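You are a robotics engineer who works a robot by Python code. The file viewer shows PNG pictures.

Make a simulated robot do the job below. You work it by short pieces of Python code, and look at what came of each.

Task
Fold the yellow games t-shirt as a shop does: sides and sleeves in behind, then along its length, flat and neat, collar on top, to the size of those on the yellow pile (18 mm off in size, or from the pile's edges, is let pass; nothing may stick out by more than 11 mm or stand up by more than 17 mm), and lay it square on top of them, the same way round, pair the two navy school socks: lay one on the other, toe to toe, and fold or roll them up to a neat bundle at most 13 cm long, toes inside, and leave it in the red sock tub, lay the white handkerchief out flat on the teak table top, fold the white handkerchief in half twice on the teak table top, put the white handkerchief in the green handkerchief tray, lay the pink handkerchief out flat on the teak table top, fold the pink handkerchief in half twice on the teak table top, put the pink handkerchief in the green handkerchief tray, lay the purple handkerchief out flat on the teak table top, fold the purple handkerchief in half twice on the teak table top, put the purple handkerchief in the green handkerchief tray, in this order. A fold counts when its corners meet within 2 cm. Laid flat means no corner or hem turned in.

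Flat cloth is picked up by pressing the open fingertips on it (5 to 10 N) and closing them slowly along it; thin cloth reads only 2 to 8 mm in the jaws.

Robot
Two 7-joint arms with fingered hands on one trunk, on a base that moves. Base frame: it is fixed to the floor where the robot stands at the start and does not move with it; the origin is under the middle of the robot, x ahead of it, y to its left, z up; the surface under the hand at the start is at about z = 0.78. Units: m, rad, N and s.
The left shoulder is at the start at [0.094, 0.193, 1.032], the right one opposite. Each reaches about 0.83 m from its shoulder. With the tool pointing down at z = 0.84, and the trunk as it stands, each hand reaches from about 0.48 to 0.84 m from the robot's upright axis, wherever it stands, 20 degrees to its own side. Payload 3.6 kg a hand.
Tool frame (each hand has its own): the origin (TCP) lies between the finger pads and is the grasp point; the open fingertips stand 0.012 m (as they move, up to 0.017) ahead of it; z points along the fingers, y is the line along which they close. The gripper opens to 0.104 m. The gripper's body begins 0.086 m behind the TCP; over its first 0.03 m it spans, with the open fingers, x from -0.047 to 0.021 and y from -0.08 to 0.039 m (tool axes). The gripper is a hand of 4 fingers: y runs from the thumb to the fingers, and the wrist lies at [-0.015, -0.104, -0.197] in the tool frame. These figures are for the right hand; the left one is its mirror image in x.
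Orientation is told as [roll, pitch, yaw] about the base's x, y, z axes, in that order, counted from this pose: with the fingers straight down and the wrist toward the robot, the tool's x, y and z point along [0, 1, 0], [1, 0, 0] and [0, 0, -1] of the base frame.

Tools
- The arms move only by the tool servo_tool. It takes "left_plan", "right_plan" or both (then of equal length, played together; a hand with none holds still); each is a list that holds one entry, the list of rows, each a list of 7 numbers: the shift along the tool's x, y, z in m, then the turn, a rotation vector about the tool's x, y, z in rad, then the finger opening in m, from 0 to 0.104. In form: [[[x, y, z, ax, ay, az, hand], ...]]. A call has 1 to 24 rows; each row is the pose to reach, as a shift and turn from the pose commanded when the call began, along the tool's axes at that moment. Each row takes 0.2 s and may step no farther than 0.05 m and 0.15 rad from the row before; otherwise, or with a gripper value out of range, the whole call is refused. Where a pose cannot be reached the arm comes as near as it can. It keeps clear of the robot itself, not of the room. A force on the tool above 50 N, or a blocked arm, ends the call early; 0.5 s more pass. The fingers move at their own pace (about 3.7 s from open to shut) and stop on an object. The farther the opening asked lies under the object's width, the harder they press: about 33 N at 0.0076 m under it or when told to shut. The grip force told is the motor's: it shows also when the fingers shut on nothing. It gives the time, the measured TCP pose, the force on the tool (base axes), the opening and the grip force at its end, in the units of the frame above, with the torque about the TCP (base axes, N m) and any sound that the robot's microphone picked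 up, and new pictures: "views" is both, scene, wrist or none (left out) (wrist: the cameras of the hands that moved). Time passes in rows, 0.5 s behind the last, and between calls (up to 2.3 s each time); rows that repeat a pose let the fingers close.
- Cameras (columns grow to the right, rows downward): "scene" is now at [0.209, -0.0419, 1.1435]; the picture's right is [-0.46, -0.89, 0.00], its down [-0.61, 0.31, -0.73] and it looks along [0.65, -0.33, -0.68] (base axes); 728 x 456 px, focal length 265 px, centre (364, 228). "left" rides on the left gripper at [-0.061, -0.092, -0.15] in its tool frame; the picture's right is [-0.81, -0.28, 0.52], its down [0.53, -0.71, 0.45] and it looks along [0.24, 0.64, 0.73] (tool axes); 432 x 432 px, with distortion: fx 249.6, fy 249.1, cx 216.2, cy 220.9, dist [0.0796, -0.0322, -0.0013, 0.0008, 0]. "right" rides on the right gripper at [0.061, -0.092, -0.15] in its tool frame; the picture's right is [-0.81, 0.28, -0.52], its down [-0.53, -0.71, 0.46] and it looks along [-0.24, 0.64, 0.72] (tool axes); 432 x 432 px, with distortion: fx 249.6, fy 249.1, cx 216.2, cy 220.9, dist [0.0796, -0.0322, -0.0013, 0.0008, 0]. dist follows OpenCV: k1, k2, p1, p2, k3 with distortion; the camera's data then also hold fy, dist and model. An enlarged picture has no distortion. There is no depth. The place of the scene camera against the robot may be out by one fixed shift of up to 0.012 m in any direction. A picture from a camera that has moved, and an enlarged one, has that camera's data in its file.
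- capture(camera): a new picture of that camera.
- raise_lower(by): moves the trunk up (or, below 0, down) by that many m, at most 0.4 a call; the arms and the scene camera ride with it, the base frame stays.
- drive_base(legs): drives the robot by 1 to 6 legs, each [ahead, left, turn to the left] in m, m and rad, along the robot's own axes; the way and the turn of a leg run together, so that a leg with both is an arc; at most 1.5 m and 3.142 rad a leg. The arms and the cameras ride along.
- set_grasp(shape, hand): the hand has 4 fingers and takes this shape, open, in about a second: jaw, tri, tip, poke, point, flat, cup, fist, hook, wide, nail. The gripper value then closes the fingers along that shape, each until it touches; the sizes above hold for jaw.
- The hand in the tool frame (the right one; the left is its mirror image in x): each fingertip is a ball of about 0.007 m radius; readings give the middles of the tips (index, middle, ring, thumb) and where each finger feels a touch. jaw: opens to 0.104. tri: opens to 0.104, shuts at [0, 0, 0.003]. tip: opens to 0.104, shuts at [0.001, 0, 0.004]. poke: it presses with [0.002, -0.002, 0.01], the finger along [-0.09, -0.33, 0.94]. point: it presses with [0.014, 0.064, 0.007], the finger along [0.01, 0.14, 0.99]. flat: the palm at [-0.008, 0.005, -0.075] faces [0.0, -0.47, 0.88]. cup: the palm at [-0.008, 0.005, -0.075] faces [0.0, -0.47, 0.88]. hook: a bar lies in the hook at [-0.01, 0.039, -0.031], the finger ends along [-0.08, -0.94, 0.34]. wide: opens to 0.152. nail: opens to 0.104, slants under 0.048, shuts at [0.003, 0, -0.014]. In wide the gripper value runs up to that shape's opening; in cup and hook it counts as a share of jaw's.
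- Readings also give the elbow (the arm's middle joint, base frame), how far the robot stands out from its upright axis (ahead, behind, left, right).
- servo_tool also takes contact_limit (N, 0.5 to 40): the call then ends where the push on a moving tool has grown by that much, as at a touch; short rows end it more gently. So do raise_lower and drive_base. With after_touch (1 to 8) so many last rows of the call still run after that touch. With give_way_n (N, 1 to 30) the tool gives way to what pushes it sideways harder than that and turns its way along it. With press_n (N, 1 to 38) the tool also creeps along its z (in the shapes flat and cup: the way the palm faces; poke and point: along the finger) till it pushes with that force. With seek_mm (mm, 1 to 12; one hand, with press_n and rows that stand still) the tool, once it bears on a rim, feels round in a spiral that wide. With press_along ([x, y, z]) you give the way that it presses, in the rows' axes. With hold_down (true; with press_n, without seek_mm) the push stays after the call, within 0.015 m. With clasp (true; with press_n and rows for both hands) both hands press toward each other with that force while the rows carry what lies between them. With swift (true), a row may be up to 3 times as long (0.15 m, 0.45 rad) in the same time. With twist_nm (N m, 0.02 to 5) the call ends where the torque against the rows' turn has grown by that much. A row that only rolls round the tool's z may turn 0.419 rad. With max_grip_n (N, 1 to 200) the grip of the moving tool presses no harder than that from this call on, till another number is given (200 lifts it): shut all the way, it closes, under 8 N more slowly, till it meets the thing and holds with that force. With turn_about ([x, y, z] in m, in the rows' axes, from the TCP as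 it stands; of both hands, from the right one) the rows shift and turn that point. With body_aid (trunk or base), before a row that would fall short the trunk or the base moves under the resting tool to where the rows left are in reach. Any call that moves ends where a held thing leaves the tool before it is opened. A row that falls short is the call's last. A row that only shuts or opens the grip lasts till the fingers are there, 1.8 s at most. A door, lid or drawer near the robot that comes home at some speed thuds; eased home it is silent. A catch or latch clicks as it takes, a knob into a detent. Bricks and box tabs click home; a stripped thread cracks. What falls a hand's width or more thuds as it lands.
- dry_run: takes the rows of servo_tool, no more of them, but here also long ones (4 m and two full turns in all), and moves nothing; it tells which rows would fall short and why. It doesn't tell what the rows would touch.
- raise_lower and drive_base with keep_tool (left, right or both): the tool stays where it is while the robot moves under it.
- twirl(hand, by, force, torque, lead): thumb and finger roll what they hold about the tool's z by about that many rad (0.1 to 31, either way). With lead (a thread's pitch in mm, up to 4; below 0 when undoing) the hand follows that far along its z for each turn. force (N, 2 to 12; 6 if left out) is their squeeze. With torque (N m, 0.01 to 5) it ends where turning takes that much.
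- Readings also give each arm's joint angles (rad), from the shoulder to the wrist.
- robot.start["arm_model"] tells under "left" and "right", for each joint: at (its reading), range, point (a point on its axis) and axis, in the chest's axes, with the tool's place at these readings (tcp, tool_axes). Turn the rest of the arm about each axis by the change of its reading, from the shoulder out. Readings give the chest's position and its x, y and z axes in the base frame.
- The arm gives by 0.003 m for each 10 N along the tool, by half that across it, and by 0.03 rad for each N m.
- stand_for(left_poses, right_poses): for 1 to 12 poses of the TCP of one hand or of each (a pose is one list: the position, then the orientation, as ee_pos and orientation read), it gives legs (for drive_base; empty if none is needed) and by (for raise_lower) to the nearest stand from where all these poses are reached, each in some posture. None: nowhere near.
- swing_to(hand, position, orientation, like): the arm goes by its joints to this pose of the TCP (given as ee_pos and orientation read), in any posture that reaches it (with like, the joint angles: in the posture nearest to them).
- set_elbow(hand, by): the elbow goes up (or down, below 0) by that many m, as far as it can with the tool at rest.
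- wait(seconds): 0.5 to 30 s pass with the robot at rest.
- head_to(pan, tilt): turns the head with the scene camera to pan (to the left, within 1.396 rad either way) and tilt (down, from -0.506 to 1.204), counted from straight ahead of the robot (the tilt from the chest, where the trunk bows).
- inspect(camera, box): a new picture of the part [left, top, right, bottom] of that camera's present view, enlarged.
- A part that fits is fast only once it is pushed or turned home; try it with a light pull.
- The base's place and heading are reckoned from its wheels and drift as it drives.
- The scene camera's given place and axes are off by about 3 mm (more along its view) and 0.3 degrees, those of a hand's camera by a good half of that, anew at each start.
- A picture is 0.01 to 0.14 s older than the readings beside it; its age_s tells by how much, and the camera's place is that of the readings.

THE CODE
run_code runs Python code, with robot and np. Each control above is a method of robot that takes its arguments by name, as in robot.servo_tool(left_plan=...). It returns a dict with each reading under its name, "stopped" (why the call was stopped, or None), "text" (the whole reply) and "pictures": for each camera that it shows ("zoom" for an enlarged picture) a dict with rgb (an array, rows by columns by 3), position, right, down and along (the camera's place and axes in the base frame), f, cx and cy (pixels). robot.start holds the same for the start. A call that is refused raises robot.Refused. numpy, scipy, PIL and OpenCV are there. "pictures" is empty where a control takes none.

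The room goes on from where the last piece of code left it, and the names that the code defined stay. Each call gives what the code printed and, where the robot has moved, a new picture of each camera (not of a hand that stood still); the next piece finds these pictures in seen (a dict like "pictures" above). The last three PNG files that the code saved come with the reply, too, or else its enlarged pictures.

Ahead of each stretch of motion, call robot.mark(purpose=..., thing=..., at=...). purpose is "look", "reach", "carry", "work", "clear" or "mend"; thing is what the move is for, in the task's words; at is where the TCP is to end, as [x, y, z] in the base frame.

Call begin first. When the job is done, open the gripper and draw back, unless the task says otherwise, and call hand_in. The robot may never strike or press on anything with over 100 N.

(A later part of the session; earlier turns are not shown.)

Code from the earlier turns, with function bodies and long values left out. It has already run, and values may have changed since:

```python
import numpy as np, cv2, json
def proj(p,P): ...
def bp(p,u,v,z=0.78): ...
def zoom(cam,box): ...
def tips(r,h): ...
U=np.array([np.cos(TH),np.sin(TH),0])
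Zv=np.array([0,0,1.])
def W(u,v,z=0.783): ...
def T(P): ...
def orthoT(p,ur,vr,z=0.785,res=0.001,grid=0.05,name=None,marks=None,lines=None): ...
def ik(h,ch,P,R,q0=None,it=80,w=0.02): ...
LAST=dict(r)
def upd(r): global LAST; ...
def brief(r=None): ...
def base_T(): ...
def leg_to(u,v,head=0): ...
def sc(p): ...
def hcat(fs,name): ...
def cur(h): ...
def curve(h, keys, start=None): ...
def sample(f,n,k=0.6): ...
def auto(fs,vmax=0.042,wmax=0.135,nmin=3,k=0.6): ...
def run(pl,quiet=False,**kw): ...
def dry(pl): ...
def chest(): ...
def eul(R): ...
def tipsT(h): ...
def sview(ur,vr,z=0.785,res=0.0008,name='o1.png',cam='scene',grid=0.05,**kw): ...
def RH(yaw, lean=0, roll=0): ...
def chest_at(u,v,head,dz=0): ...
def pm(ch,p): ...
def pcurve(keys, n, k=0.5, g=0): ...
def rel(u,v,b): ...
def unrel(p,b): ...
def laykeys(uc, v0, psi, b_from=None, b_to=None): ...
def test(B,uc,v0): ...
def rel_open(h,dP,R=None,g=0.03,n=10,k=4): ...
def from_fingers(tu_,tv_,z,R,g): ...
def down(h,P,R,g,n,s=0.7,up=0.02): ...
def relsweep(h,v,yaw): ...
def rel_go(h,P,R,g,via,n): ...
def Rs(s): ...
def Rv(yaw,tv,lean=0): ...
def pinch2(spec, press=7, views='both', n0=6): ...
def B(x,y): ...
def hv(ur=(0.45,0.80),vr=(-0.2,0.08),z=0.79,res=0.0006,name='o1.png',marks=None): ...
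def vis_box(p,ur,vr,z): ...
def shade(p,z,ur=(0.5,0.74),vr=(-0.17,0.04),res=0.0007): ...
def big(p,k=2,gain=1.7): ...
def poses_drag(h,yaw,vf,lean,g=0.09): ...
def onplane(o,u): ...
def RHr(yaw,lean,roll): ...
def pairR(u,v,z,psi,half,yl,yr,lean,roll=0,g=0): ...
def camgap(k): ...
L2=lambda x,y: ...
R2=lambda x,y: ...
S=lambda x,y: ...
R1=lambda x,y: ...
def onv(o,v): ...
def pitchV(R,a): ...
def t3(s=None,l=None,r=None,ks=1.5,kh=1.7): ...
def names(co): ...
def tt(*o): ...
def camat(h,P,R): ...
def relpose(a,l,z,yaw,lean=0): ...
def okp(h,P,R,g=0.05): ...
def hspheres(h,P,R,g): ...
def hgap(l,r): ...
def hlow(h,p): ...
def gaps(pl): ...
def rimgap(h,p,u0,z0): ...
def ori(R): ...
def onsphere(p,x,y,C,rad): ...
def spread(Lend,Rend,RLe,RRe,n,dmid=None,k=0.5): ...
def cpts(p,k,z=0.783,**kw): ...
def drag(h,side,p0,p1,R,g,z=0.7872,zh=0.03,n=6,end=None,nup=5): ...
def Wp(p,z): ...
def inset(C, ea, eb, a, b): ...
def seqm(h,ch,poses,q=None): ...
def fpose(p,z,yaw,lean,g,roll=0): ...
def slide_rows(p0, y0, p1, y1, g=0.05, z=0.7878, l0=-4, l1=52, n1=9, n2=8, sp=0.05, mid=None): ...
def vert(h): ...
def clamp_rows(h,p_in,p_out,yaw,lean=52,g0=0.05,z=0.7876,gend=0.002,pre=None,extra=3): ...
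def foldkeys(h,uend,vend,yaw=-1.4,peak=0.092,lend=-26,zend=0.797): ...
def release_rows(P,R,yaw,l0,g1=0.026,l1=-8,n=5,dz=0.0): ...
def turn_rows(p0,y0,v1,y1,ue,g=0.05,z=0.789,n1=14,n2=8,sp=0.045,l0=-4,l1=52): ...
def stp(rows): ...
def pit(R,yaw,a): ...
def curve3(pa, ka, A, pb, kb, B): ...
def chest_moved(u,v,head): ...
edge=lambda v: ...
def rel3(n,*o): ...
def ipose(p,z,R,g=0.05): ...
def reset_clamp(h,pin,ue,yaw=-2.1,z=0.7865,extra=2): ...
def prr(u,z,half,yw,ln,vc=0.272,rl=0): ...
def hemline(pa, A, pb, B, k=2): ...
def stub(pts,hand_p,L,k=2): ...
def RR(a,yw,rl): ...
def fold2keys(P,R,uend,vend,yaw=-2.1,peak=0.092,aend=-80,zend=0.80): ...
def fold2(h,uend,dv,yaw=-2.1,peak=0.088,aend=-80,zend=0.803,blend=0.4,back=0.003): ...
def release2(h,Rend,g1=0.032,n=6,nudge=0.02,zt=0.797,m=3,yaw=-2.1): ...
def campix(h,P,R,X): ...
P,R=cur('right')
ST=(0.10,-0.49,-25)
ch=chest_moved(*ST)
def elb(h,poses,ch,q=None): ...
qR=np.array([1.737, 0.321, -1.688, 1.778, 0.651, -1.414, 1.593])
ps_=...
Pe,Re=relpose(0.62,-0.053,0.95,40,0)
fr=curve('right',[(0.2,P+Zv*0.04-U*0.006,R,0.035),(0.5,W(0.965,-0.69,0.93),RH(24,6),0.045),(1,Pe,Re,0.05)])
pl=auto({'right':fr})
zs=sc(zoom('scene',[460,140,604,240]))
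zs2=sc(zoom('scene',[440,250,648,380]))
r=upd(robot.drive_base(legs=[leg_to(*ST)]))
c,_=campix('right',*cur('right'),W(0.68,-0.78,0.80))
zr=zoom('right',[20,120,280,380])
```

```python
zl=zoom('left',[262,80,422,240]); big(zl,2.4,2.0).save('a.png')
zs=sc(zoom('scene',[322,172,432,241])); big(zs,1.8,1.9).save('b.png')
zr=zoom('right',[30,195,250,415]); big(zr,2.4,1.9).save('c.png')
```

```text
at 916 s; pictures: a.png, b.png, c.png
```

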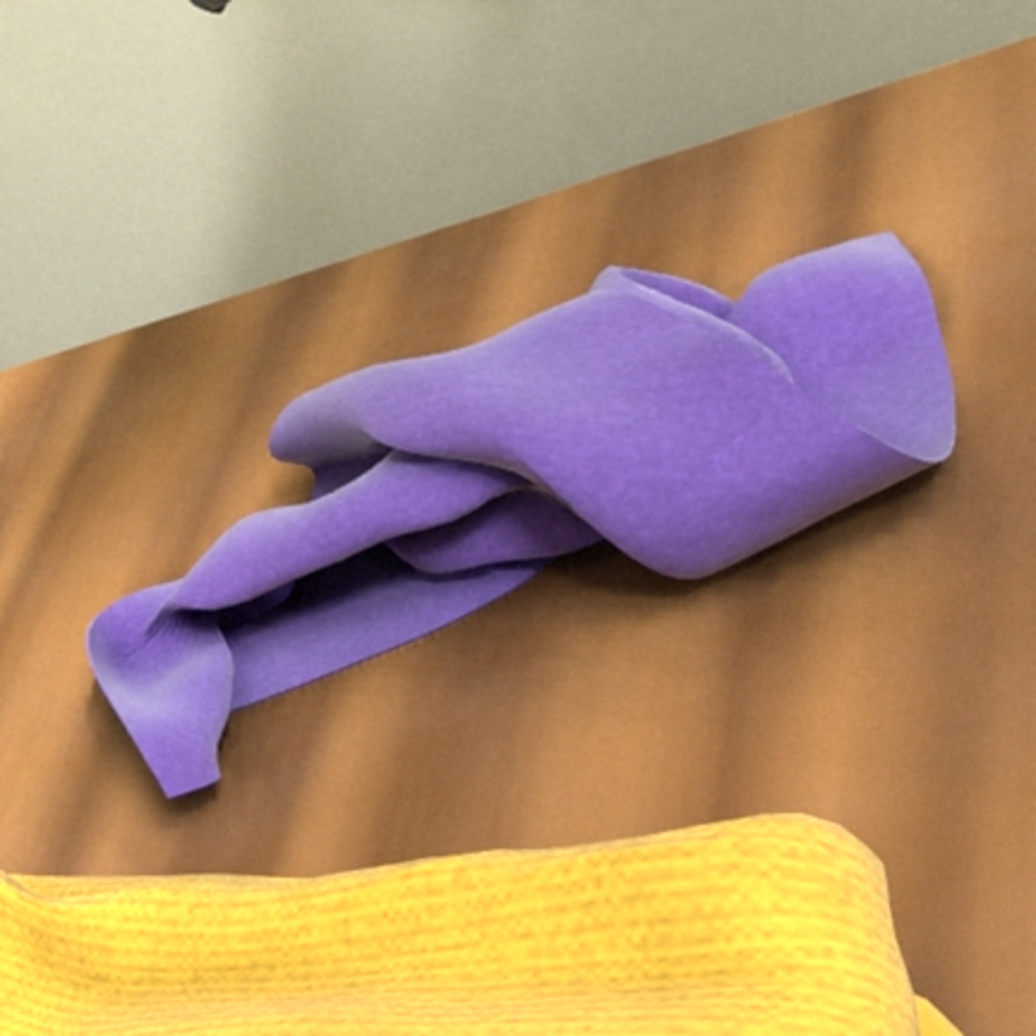

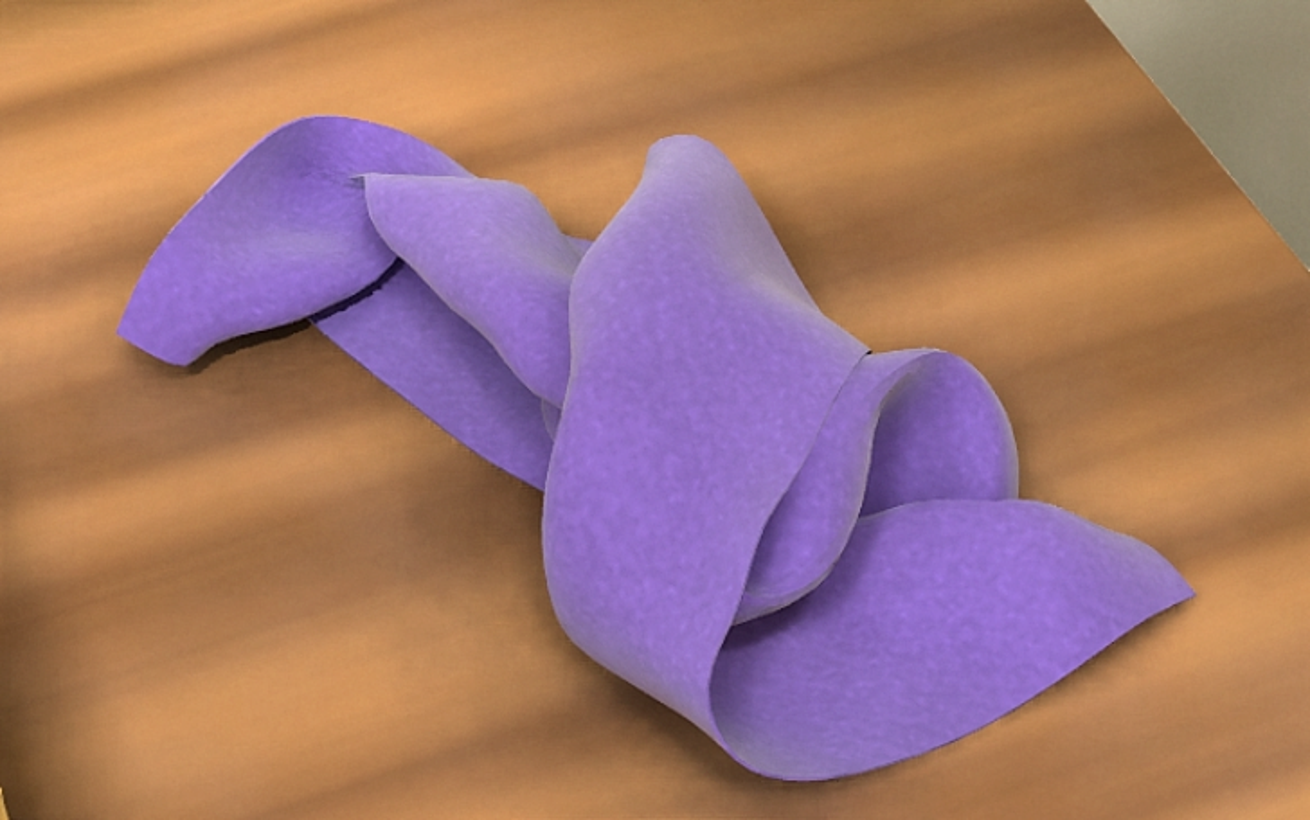

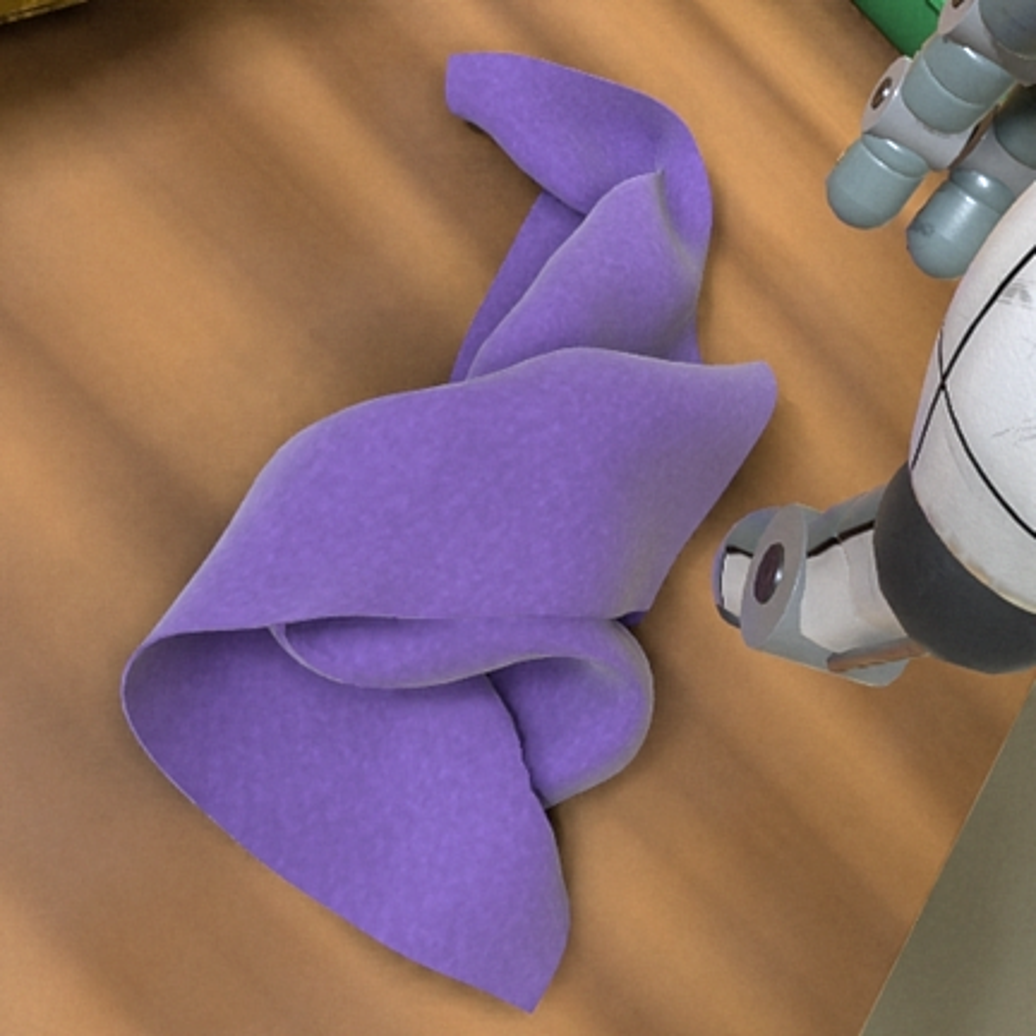

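```python
print('A',tt((zs,1195/1.8,595/1.8),(zr,533/2.4,1012/2.4),(zl,890/2.4,233/2.4)))
print('C',tt((zs,118/1.8,333/1.8),(zr,447/2.4,55/2.4),(zl,168/2.4,797/2.4)))
print('v',tt((zs,365/1.8,175/1.8),(zr,660/2.4,172/2.4)))
print('Bt',tt((zs,868/1.8,352/1.8),(zr,622/2.4,618/2.4)))
pr=robot.capture(camera='right')['pictures']['right']
orthoT([pr,zr],(0.50,0.80),(-0.92,-0.66),z=0.787,res=0.0005,grid=0.02,name='t0.png')
sview((0.50,0.80),(-0.92,-0.66),z=0.787,res=0.0005,grid=0.02,name='t1.png'); hcat(['t0.png','t1.png'],'o1.png')
z3=sview((0.40,0.50),(-0.98,-0.55),z=0.78,res=0.0003,grid=0.02,name='o2.png')
```

```text
A (array([ 0.578 , -0.8737,  0.7807]), np.float64(0.0048))
C (array([ 0.7282, -0.6981,  0.7986]), np.float64(0.0041))
v (array([ 0.7368, -0.7625,  0.8152]), np.float64(0.0003))
Bt (array([ 0.6361, -0.8275,  0.8251]), np.float64(0.0006))
at 916 s; pictures: o1.png, o2.png
```

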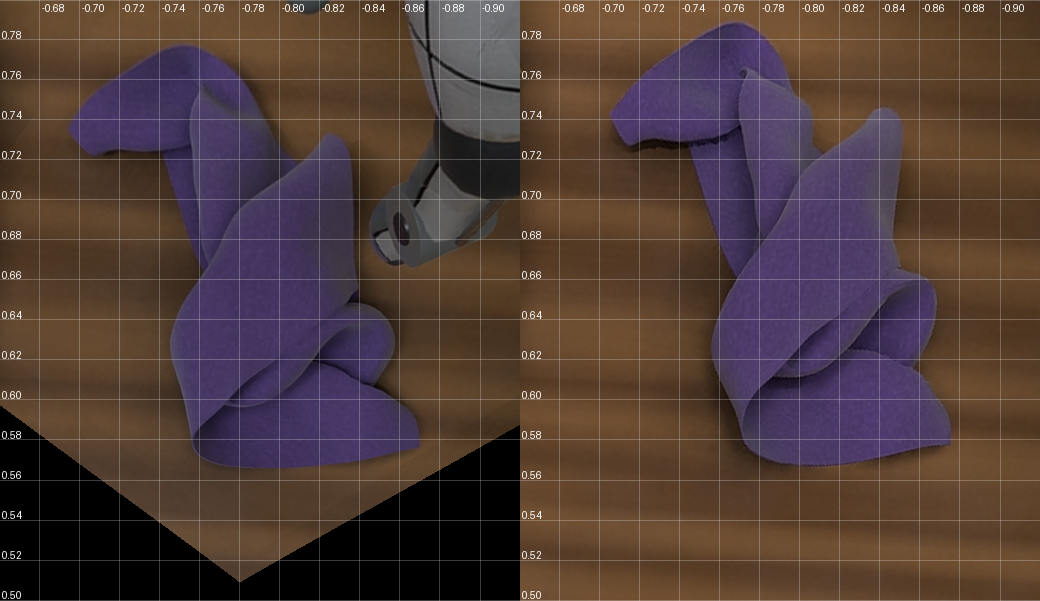

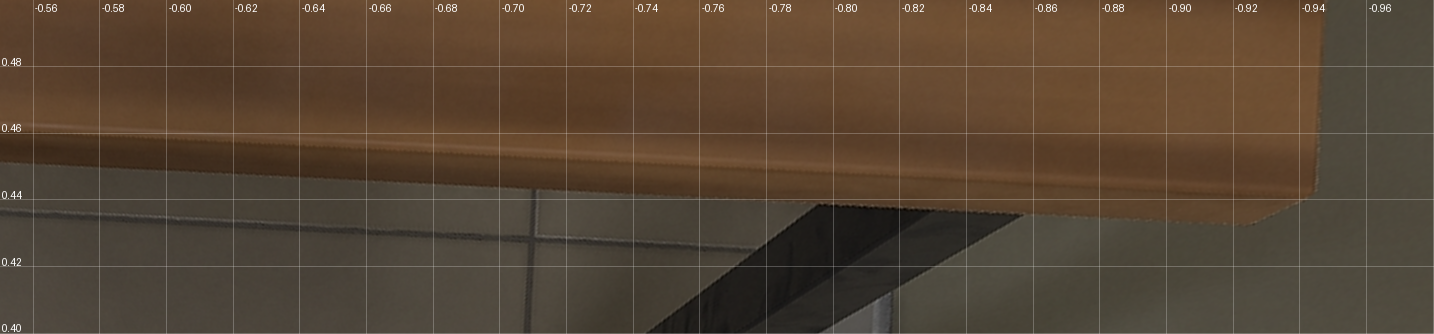

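```python
edge=lambda v:0.4475+0.05*(v+0.78)
p0=np.array([0.590,-0.829]); y0=58
fr=curve('right',[(0.55,*fpose(p0+[-0.008,-0.006],0.85,y0-8,-4,0.05)),(0.85,*fpose(p0+[-0.002,-0.002],0.806,y0,-4,0.05)),(1,*fpose(p0,0.7868,y0,-4,0.05))])
rows=sample(fr,12,0.6)
sl=slide_rows(p0,y0,(edge(-0.785)+0.008,-0.785),3,z=0.7868,n1=10,n2=8,mid=[(0.53,-0.812)])
print(stp(rows),stp(sl)); 
for o in elb('right',rows[::4]+sl[::3]+sl[-1:],chest()): print(o)
r=dry({'right':rows[::2]+sl})
if r['text'].startswith('every'):
    robot.mark(purpose='reach',thing='purple handkerchief',at=[float(x) for x in rows[-1][0]])
    r=run({'right':rows}); print(np.round(tipsT('right'),4),T(LAST['right_elbow']))
    zr=zoom('right',[90,130,310,350]); big(zr,2,1.9).save('c.png')
    zs=sc(zoom('scene',[322,172,450,252])); big(zs,1.5,1.9).save('b.png')
```

```text
(np.float64(0.02563222438203378), np.float64(0.12537784301410448)) (np.float64(0.0154056088326555), np.float64(0.13514131908226407))
(0.85, [0.26, -0.94, 1.08])
(0.87, [0.22, -0.96, 1.07])
(0.8, [0.25, -0.93, 1.04])
(0.82, [0.25, -0.92, 1.03])
(0.93, [0.21, -0.95, 1.03])
(0.76, [0.15, -0.96, 1.02])
(0.53, [0.12, -0.97, 1.02])
(0.35, [0.04, -0.95, 0.99])
(0.49, [-0.05, -0.85, 0.94])
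(0.67, [-0.05, -0.73, 0.89])
every row is in reach
right fingertips at the last pose, as now bent (base frame): [[0.228, -0.872, 0.787], [0.225, -0.889, 0.787], [0.218, -0.905, 0.79], [0.187, -0.869, 0.737]]
t 918.2 stopped None
  left T [ 0.6613 -0.4869  0.9551] ori [  0.1 -13.  -55. ] F [0.0, -0.2, 0.2] open 0.049 grip 0.0 q [1.197, 1.367, -0.801, 2.126, 1.189, -0.735, 0.274]
  right T [ 0.5729 -0.8557  0.7949] ori [-0.1  3.7 58.1] F [-0.6, 0.0, 3.5] open 0.0499 grip 0.1 q [1.485, 0.51, -1.07, 1.086, 1.562, -1.208, -1.107]
  > right joints allow a turn about the tool's z of: [3.316, -0.524]
  err right [-0.0003  0.0002  0.0024] 0.006
[[ 0.5838 -0.826   0.7888]
 [ 0.5983 -0.8343  0.7898]
 [ 0.6137 -0.8431  0.7925]
 [ 0.5559 -0.8842  0.7941]] [ 0.25007629 -0.92170269  1.032     ]
at 919 s; pictures: scene, right, c.png, b.png
```

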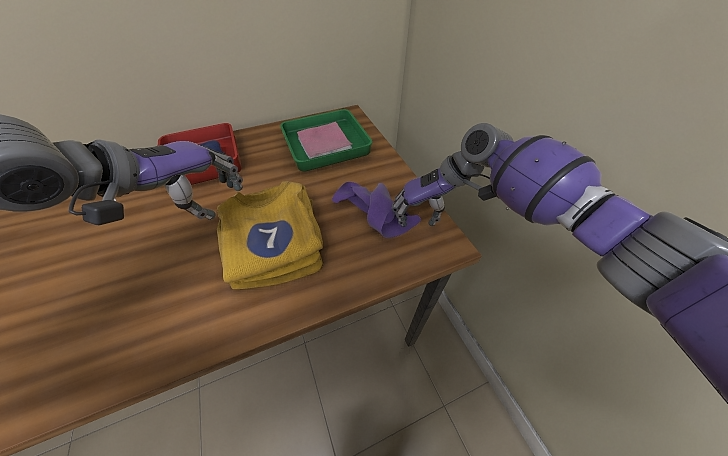

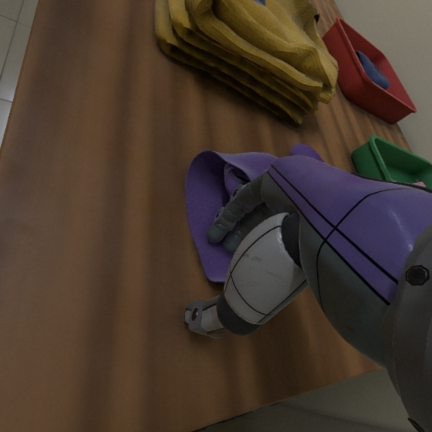

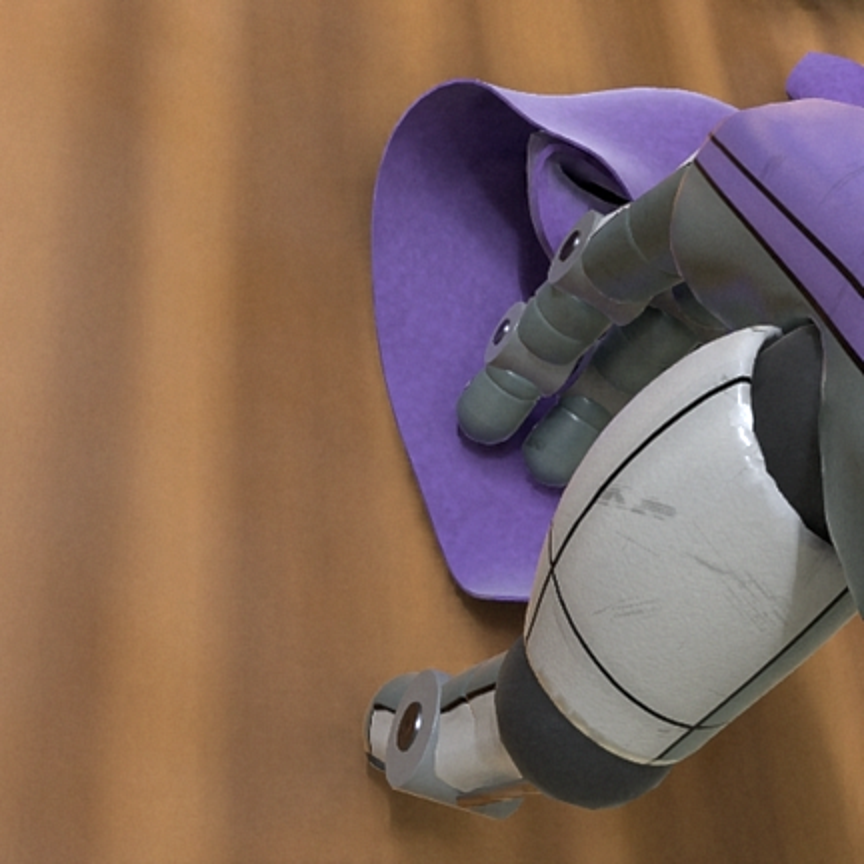

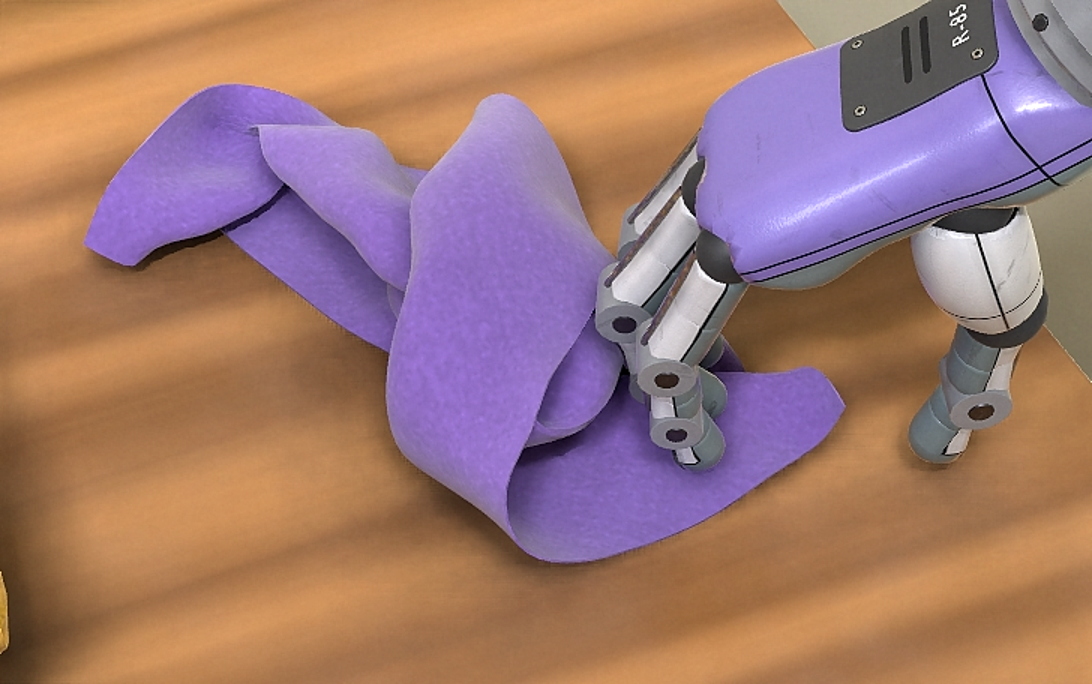

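```python
robot.mark(purpose='reach',thing='purple handkerchief',at=[float(x) for x in sl[-1][0]])
r=run({'right':sl[:11]}); print(np.round(tipsT('right'),4),T(LAST['right_elbow']))
zr=zoom('right',[90,130,310,350]); big(zr,2,1.9).save('c.png')
zs=sc(zoom('scene',[335,195,479,285])); big(zs,1.5,1.9).save('b.png')
```

```text
t 921.2 stopped None
  left T [ 0.6612 -0.4868  0.9551] ori [  0.1 -13.1 -55. ] F [0.0, -0.1, 0.1] open 0.049 grip 0.0 q [1.199, 1.367, -0.801, 2.128, 1.19, -0.735, 0.274]
  right T [ 0.4649 -0.8044  0.7922] ori [-0.3 -2.5  7.4] F [0.7, -1.0, 7.4] open 0.0503 grip 0.0 q [1.087, 0.93, -1.068, 2.068, 0.613, -0.925, 0.546]
  > right joints allow a turn about the tool's z of: [1.396, -3.491]
  err right [ 0.0021 -0.      0.003 ] 0.011
[[ 0.4953 -0.794   0.7894]
 [ 0.4994 -0.8109  0.7897]
 [ 0.5015 -0.8279  0.7935]
 [ 0.4324 -0.8093  0.7878]] [ 0.09816552 -0.96515518  1.011     ]
at 921 s; pictures: scene, right, c.png, b.png
```

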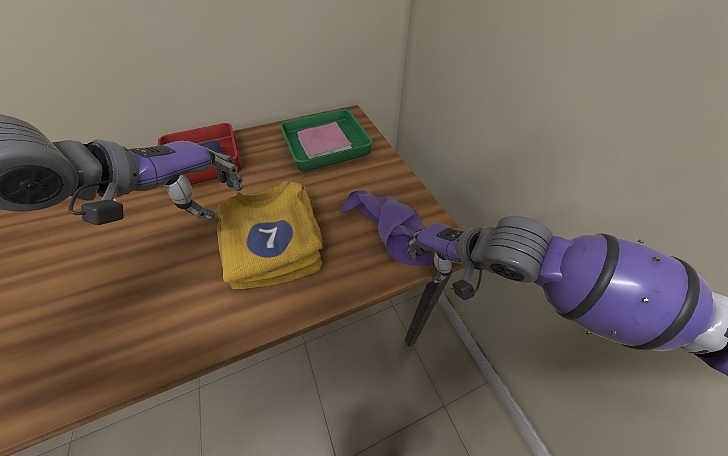

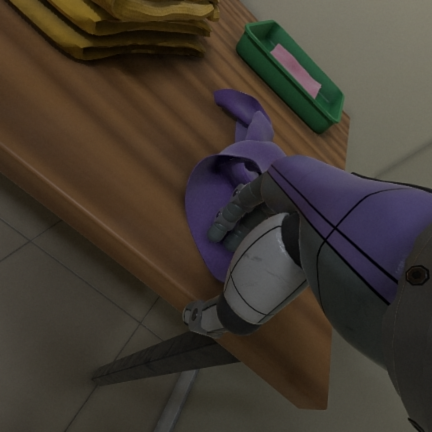

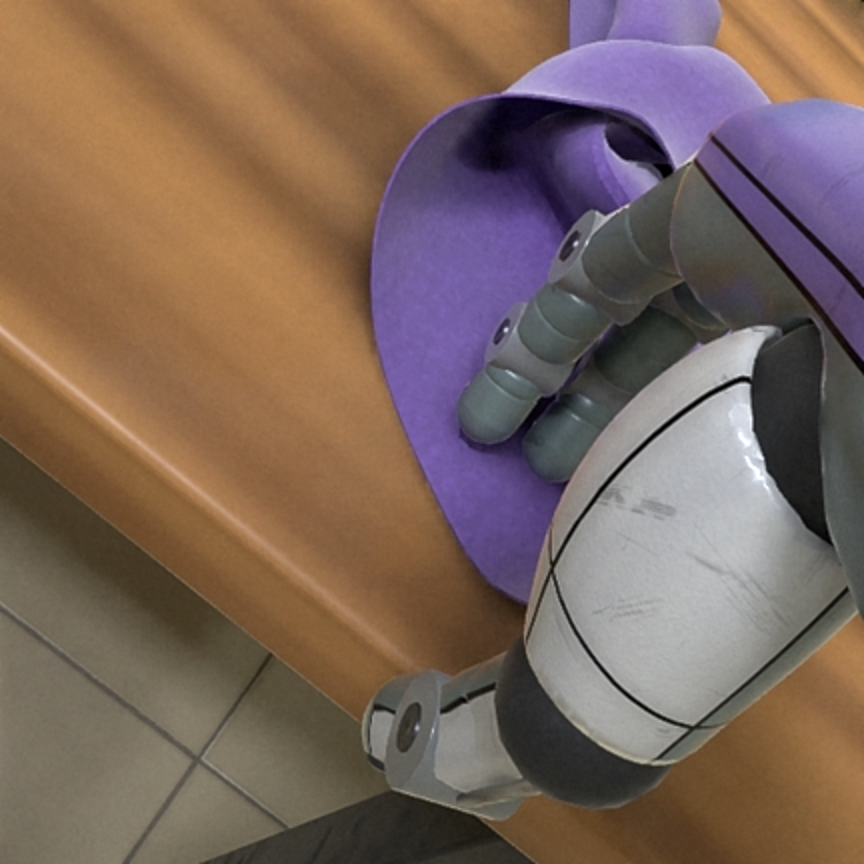

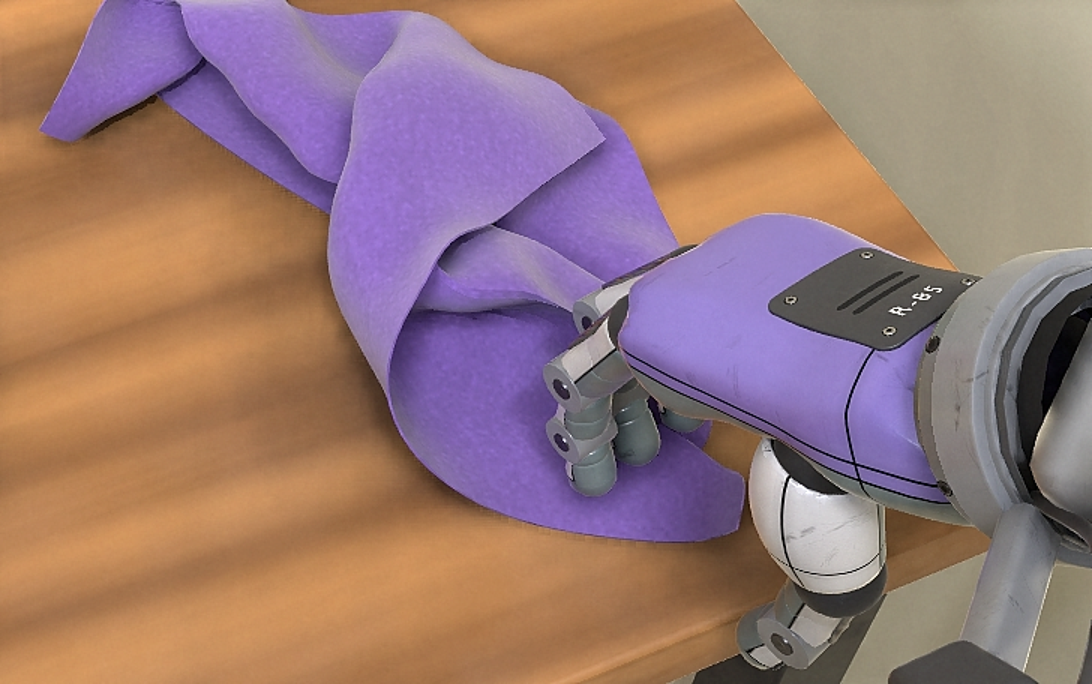

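```python
r=run({'right':sl[11:]}); print(np.round(tipsT('right'),4),T(LAST['right_elbow']))
zr=zoom('right',[120,160,320,360]); big(zr,2,2.2).save('c.png')
zs=sc(zoom('scene',[345,190,489,280])); big(zs,1.6,1.9).save('b.png')
zl=zoom('left',[282,70,432,220]); big(zl,2.2,2.0).save('a.png')
```

```text
t 923.2 stopped None
  left T [ 0.6612 -0.4871  0.9551] ori [  0.1 -13.  -55. ] F [0.0, -0.1, 0.3] open 0.049 grip 0.1 q [1.199, 1.367, -0.801, 2.128, 1.19, -0.735, 0.274]
  right T [ 0.4297 -0.7859  0.7647] ori [  0.2 -51.4   3.1] F [0.0, -0.2, 3.5] open 0.0506 grip 0.1 q [0.023, 0.321, -0.11, 1.861, -0.81, 0.358, 1.016]
  > right joints allow a turn about the tool's z of: [0.698, -3.665]
  err right [-0.0031  0.0003  0.001 ] 0.012
[[ 0.452  -0.7783  0.7866]
 [ 0.4541 -0.7955  0.7881]
 [ 0.4522 -0.8127  0.7904]
 [ 0.4114 -0.7875  0.737 ]] [-0.05362245 -0.7375911   0.894     ]
at 923 s; pictures: scene, right, c.png, b.png, a.png
```

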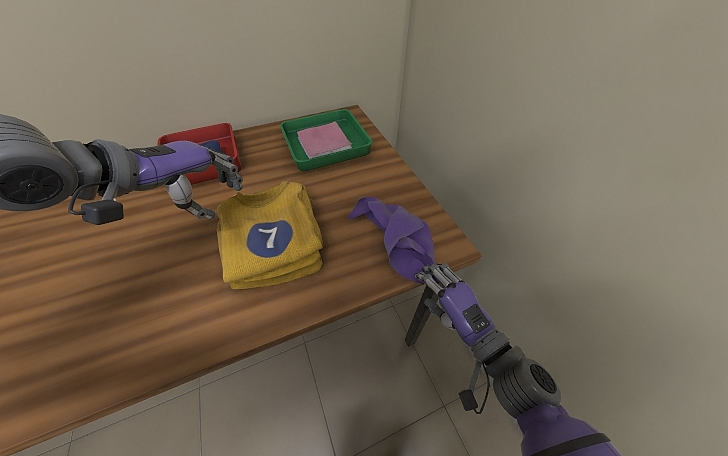

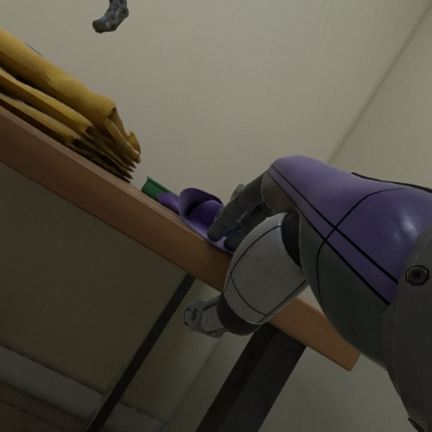

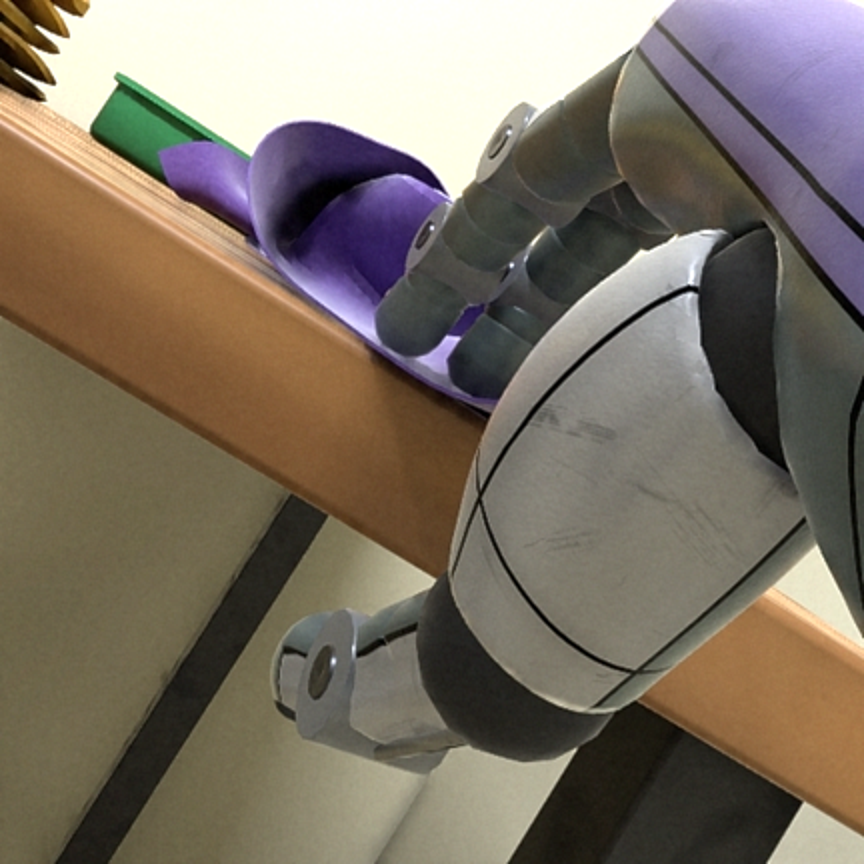

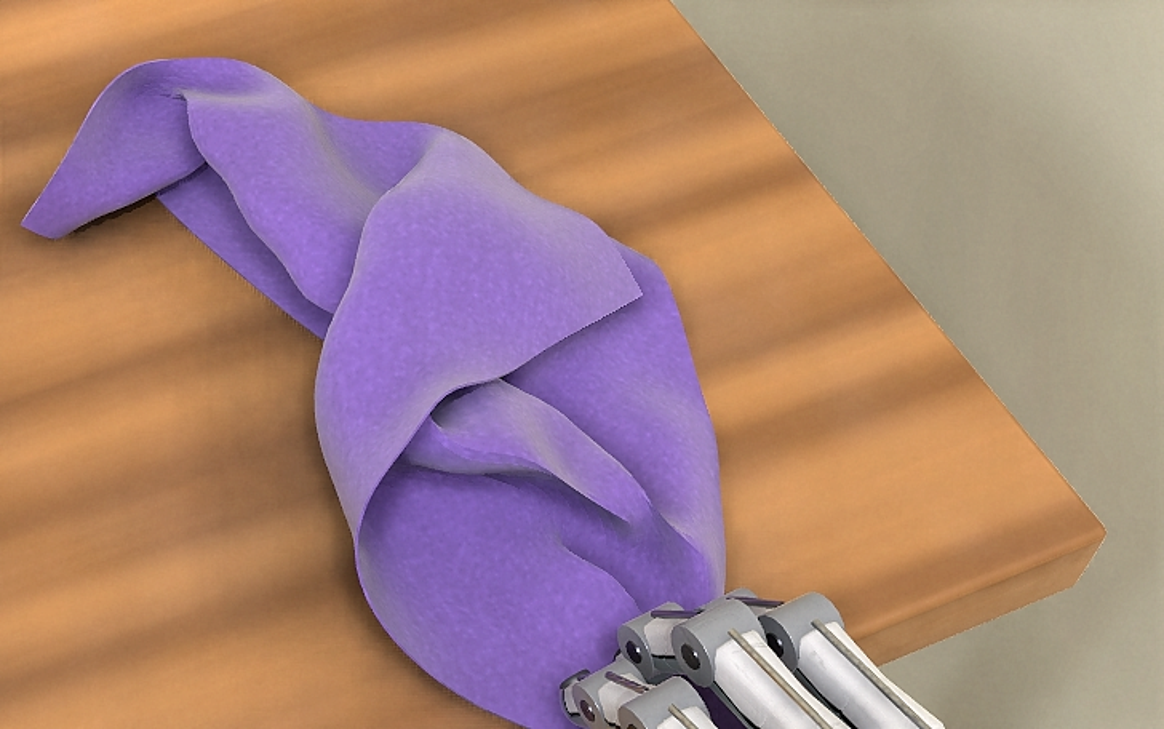

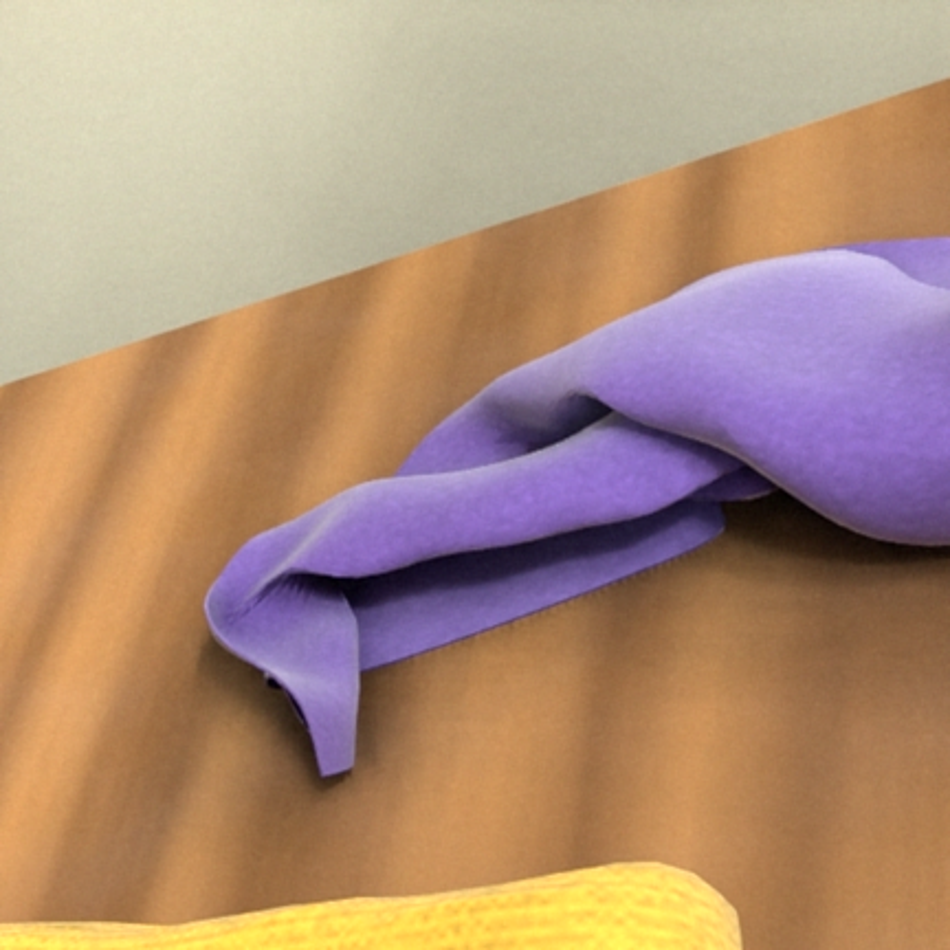

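```python
zs2=sc(zoom('scene',[395,245,467,290])); big(zs2,1.6,2.0).save('b.png')
z3=sview((0.38,0.72),(-0.92,-0.68),z=0.783,res=0.0004,grid=0.02,name='o2.png')
zr2=zoom('right',[200,220,320,340]); big(zr2,2,2.4).save('c.png')
```

```text
at 923 s; pictures: b.png, o2.png, c.png
```

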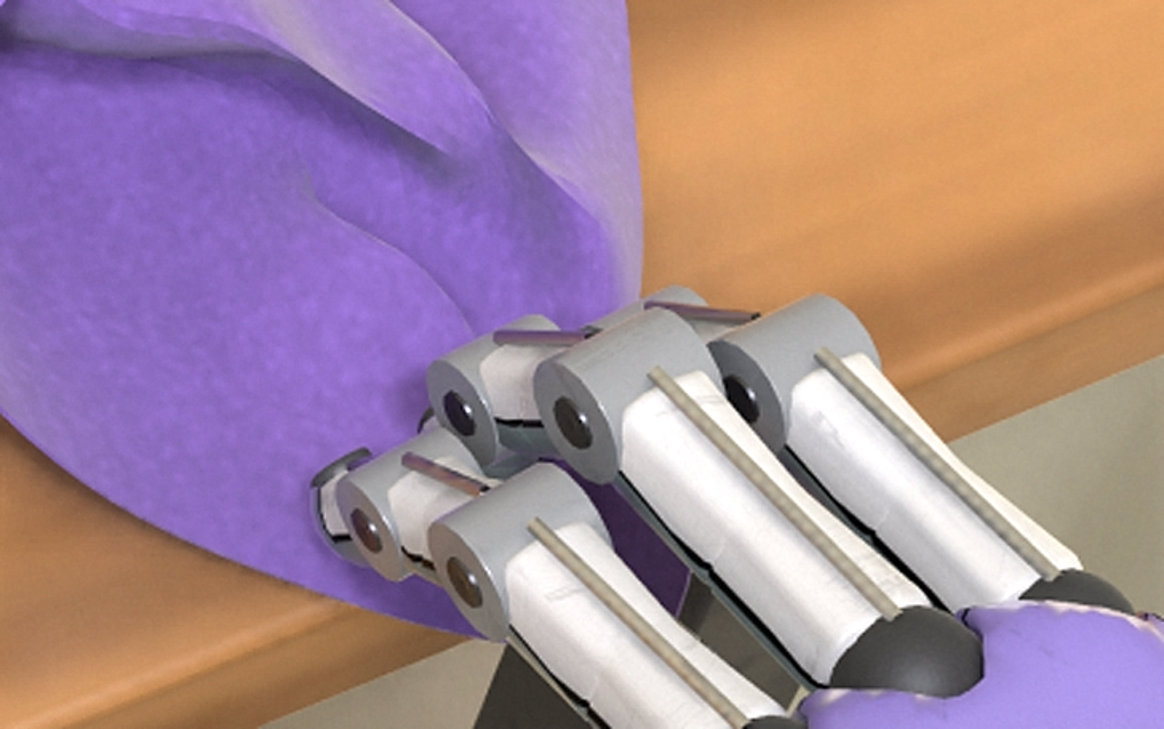

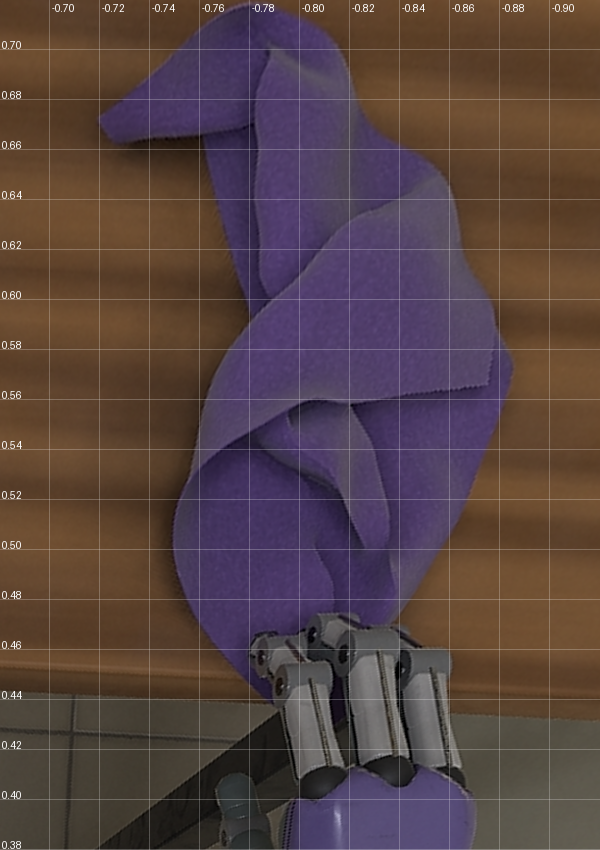

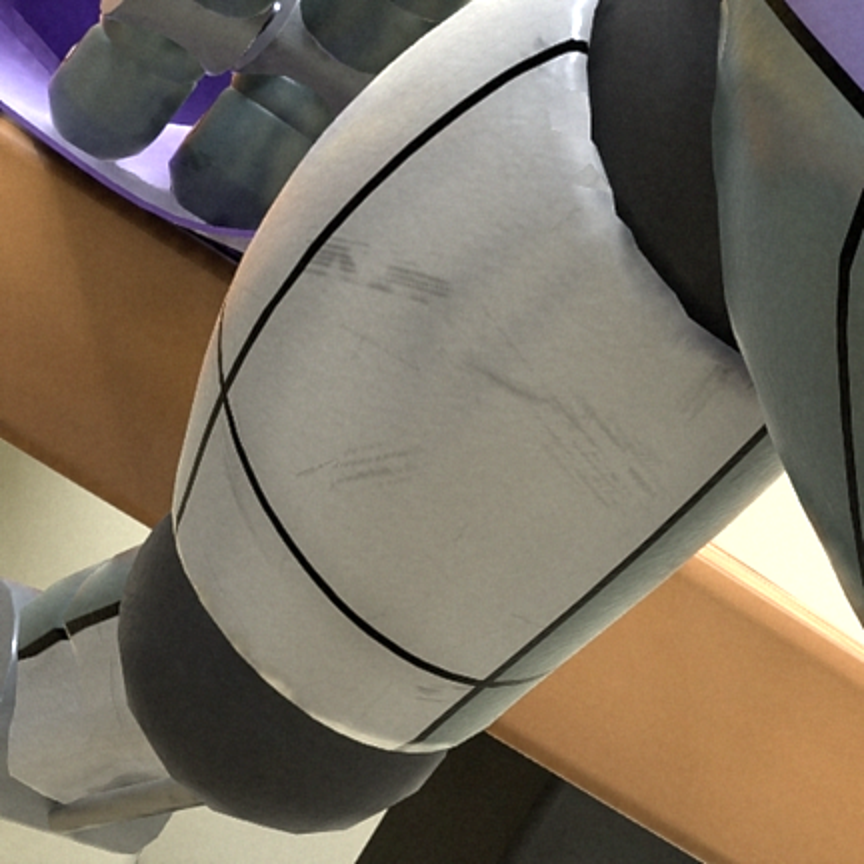

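```python
tp=tipsT('right'); ti=tips(LAST,'right')
print('proj tips',np.round(proj(zs2,np.array(ti))*1.6))
cpts(zs2,1.6,z=0.782,h1=(130,512),h2=(330,595),h3=(485,638),r1=(692,570),r2=(678,615),e1=(640,300),f1=(470,330),f2=(315,195))
cpts(zs2,1.6,z=0.7866,idx=(352,512))
cpts(zs2,1.6,z=0.779,ed1=(60,700),ed2=(1100,295))
# hand camera: points of the near hem and the under layer, taken on the plane of the edge
def onplane_u(p,x,y,uf):
    C=T(p['position']); X=T(bp(p,x,y,p['position'][2]+0.05*np.sign((p['along']+ (np.array(p['down'])*(y-p['cy'])+np.array(p['right'])*(x-p['cx']))/p['f'])[2]))); d=X-C; return np.round(C+d*(uf-C[0])/d[0],4)
for n,(x,y) in dict(hem0=(0,108),hem1=(130,200),hem2=(190,228),hem3=(248,238),und1=(205,243),und2=(236,260)).items():
    print(n,[onplane_u(zr2,x/2,y/2,u).tolist() for u in(0.447,0.435)])
```

```text
proj tips [[351. 567.]
 [457. 496.]
 [581. 447.]
 [521. 967.]]
{'h1': [0.4729, -0.7588], 'h2': [0.4516, -0.7757], 'h3': [0.4379, -0.7901], 'r1': [0.4343, -0.8194], 'r2': [0.4298, -0.814], 'e1': [0.4703, -0.8367], 'f1': [0.4764, -0.8136], 'f2': [0.5033, -0.8065]}
{'idx': [0.4586, -0.7827]}
{'ed1': [0.4552, -0.7383], 'ed2': [0.4451, -0.8946]}
hem0 [[0.447, -0.7676, 0.7804], [0.435, -0.7655, 0.7807]]
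hem1 [[0.447, -0.7852, 0.7794], [0.435, -0.7821, 0.7798]]
hem2 [[0.447, -0.7927, 0.7803], [0.435, -0.7891, 0.7806]]
hem3 [[0.447, -0.799, 0.7827], [0.435, -0.795, 0.783]]
und1 [[0.447, -0.7951, 0.7798], [0.435, -0.7913, 0.7801]]
und2 [[0.447, -0.7991, 0.78], [0.435, -0.7952, 0.7804]]
at 923 s; pictures: none, as the robot has not moved
```

```python
f0=np.array([0.4527,-0.7845]); f1=np.array([0.4425,-0.7955])
pre=[fpose(f0,0.7915,3,52,0.05),fpose((f0+f1)/2,0.792,3,52,0.045),fpose(f1,0.791,3,52,0.04)]
rows=clamp_rows('right',f1,f1,3,z=0.7892,g0=0.04,pre=pre,extra=3)
robot.mark(purpose='reach',thing='purple handkerchief',at=[float(x) for x in rows[-1][0]])
r=run({'right':rows}); print(np.round(tipsT('right'),4))
zr=zoom('right',[150,190,290,330]); big(zr,2,2.3).save('c.png')
zs2=sc(zoom('scene',[385,235,473,290])); big(zs2,1.5,2.0).save('b.png')
```

```text
t 926.3 stopped None
  left T [ 0.6612 -0.4869  0.9549] ori [  0.1 -13.  -55. ] F [0.0, -0.1, 0.2] open 0.049 grip 0.0 q [1.199, 1.367, -0.801, 2.128, 1.19, -0.735, 0.274]
  right T [ 0.4348 -0.7961  0.7864] ori [ -0.5 -52.1   3.2] F [-1.5, -1.0, 4.3] open 0.0 grip 32.7 q [0.033, 0.375, -0.117, 1.918, -0.801, 0.298, 1.056]
  > right joints allow a turn about the tool's z of: [0.873, -3.84]
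  err right [-0.     -0.0002  0.0013] 0.007
[[ 0.4395 -0.7888  0.7866]
 [ 0.4429 -0.8052  0.7878]
 [ 0.4353 -0.824   0.7862]
 [ 0.436  -0.7958  0.7827]]
at 927 s; pictures: scene, right, c.png, b.png
```

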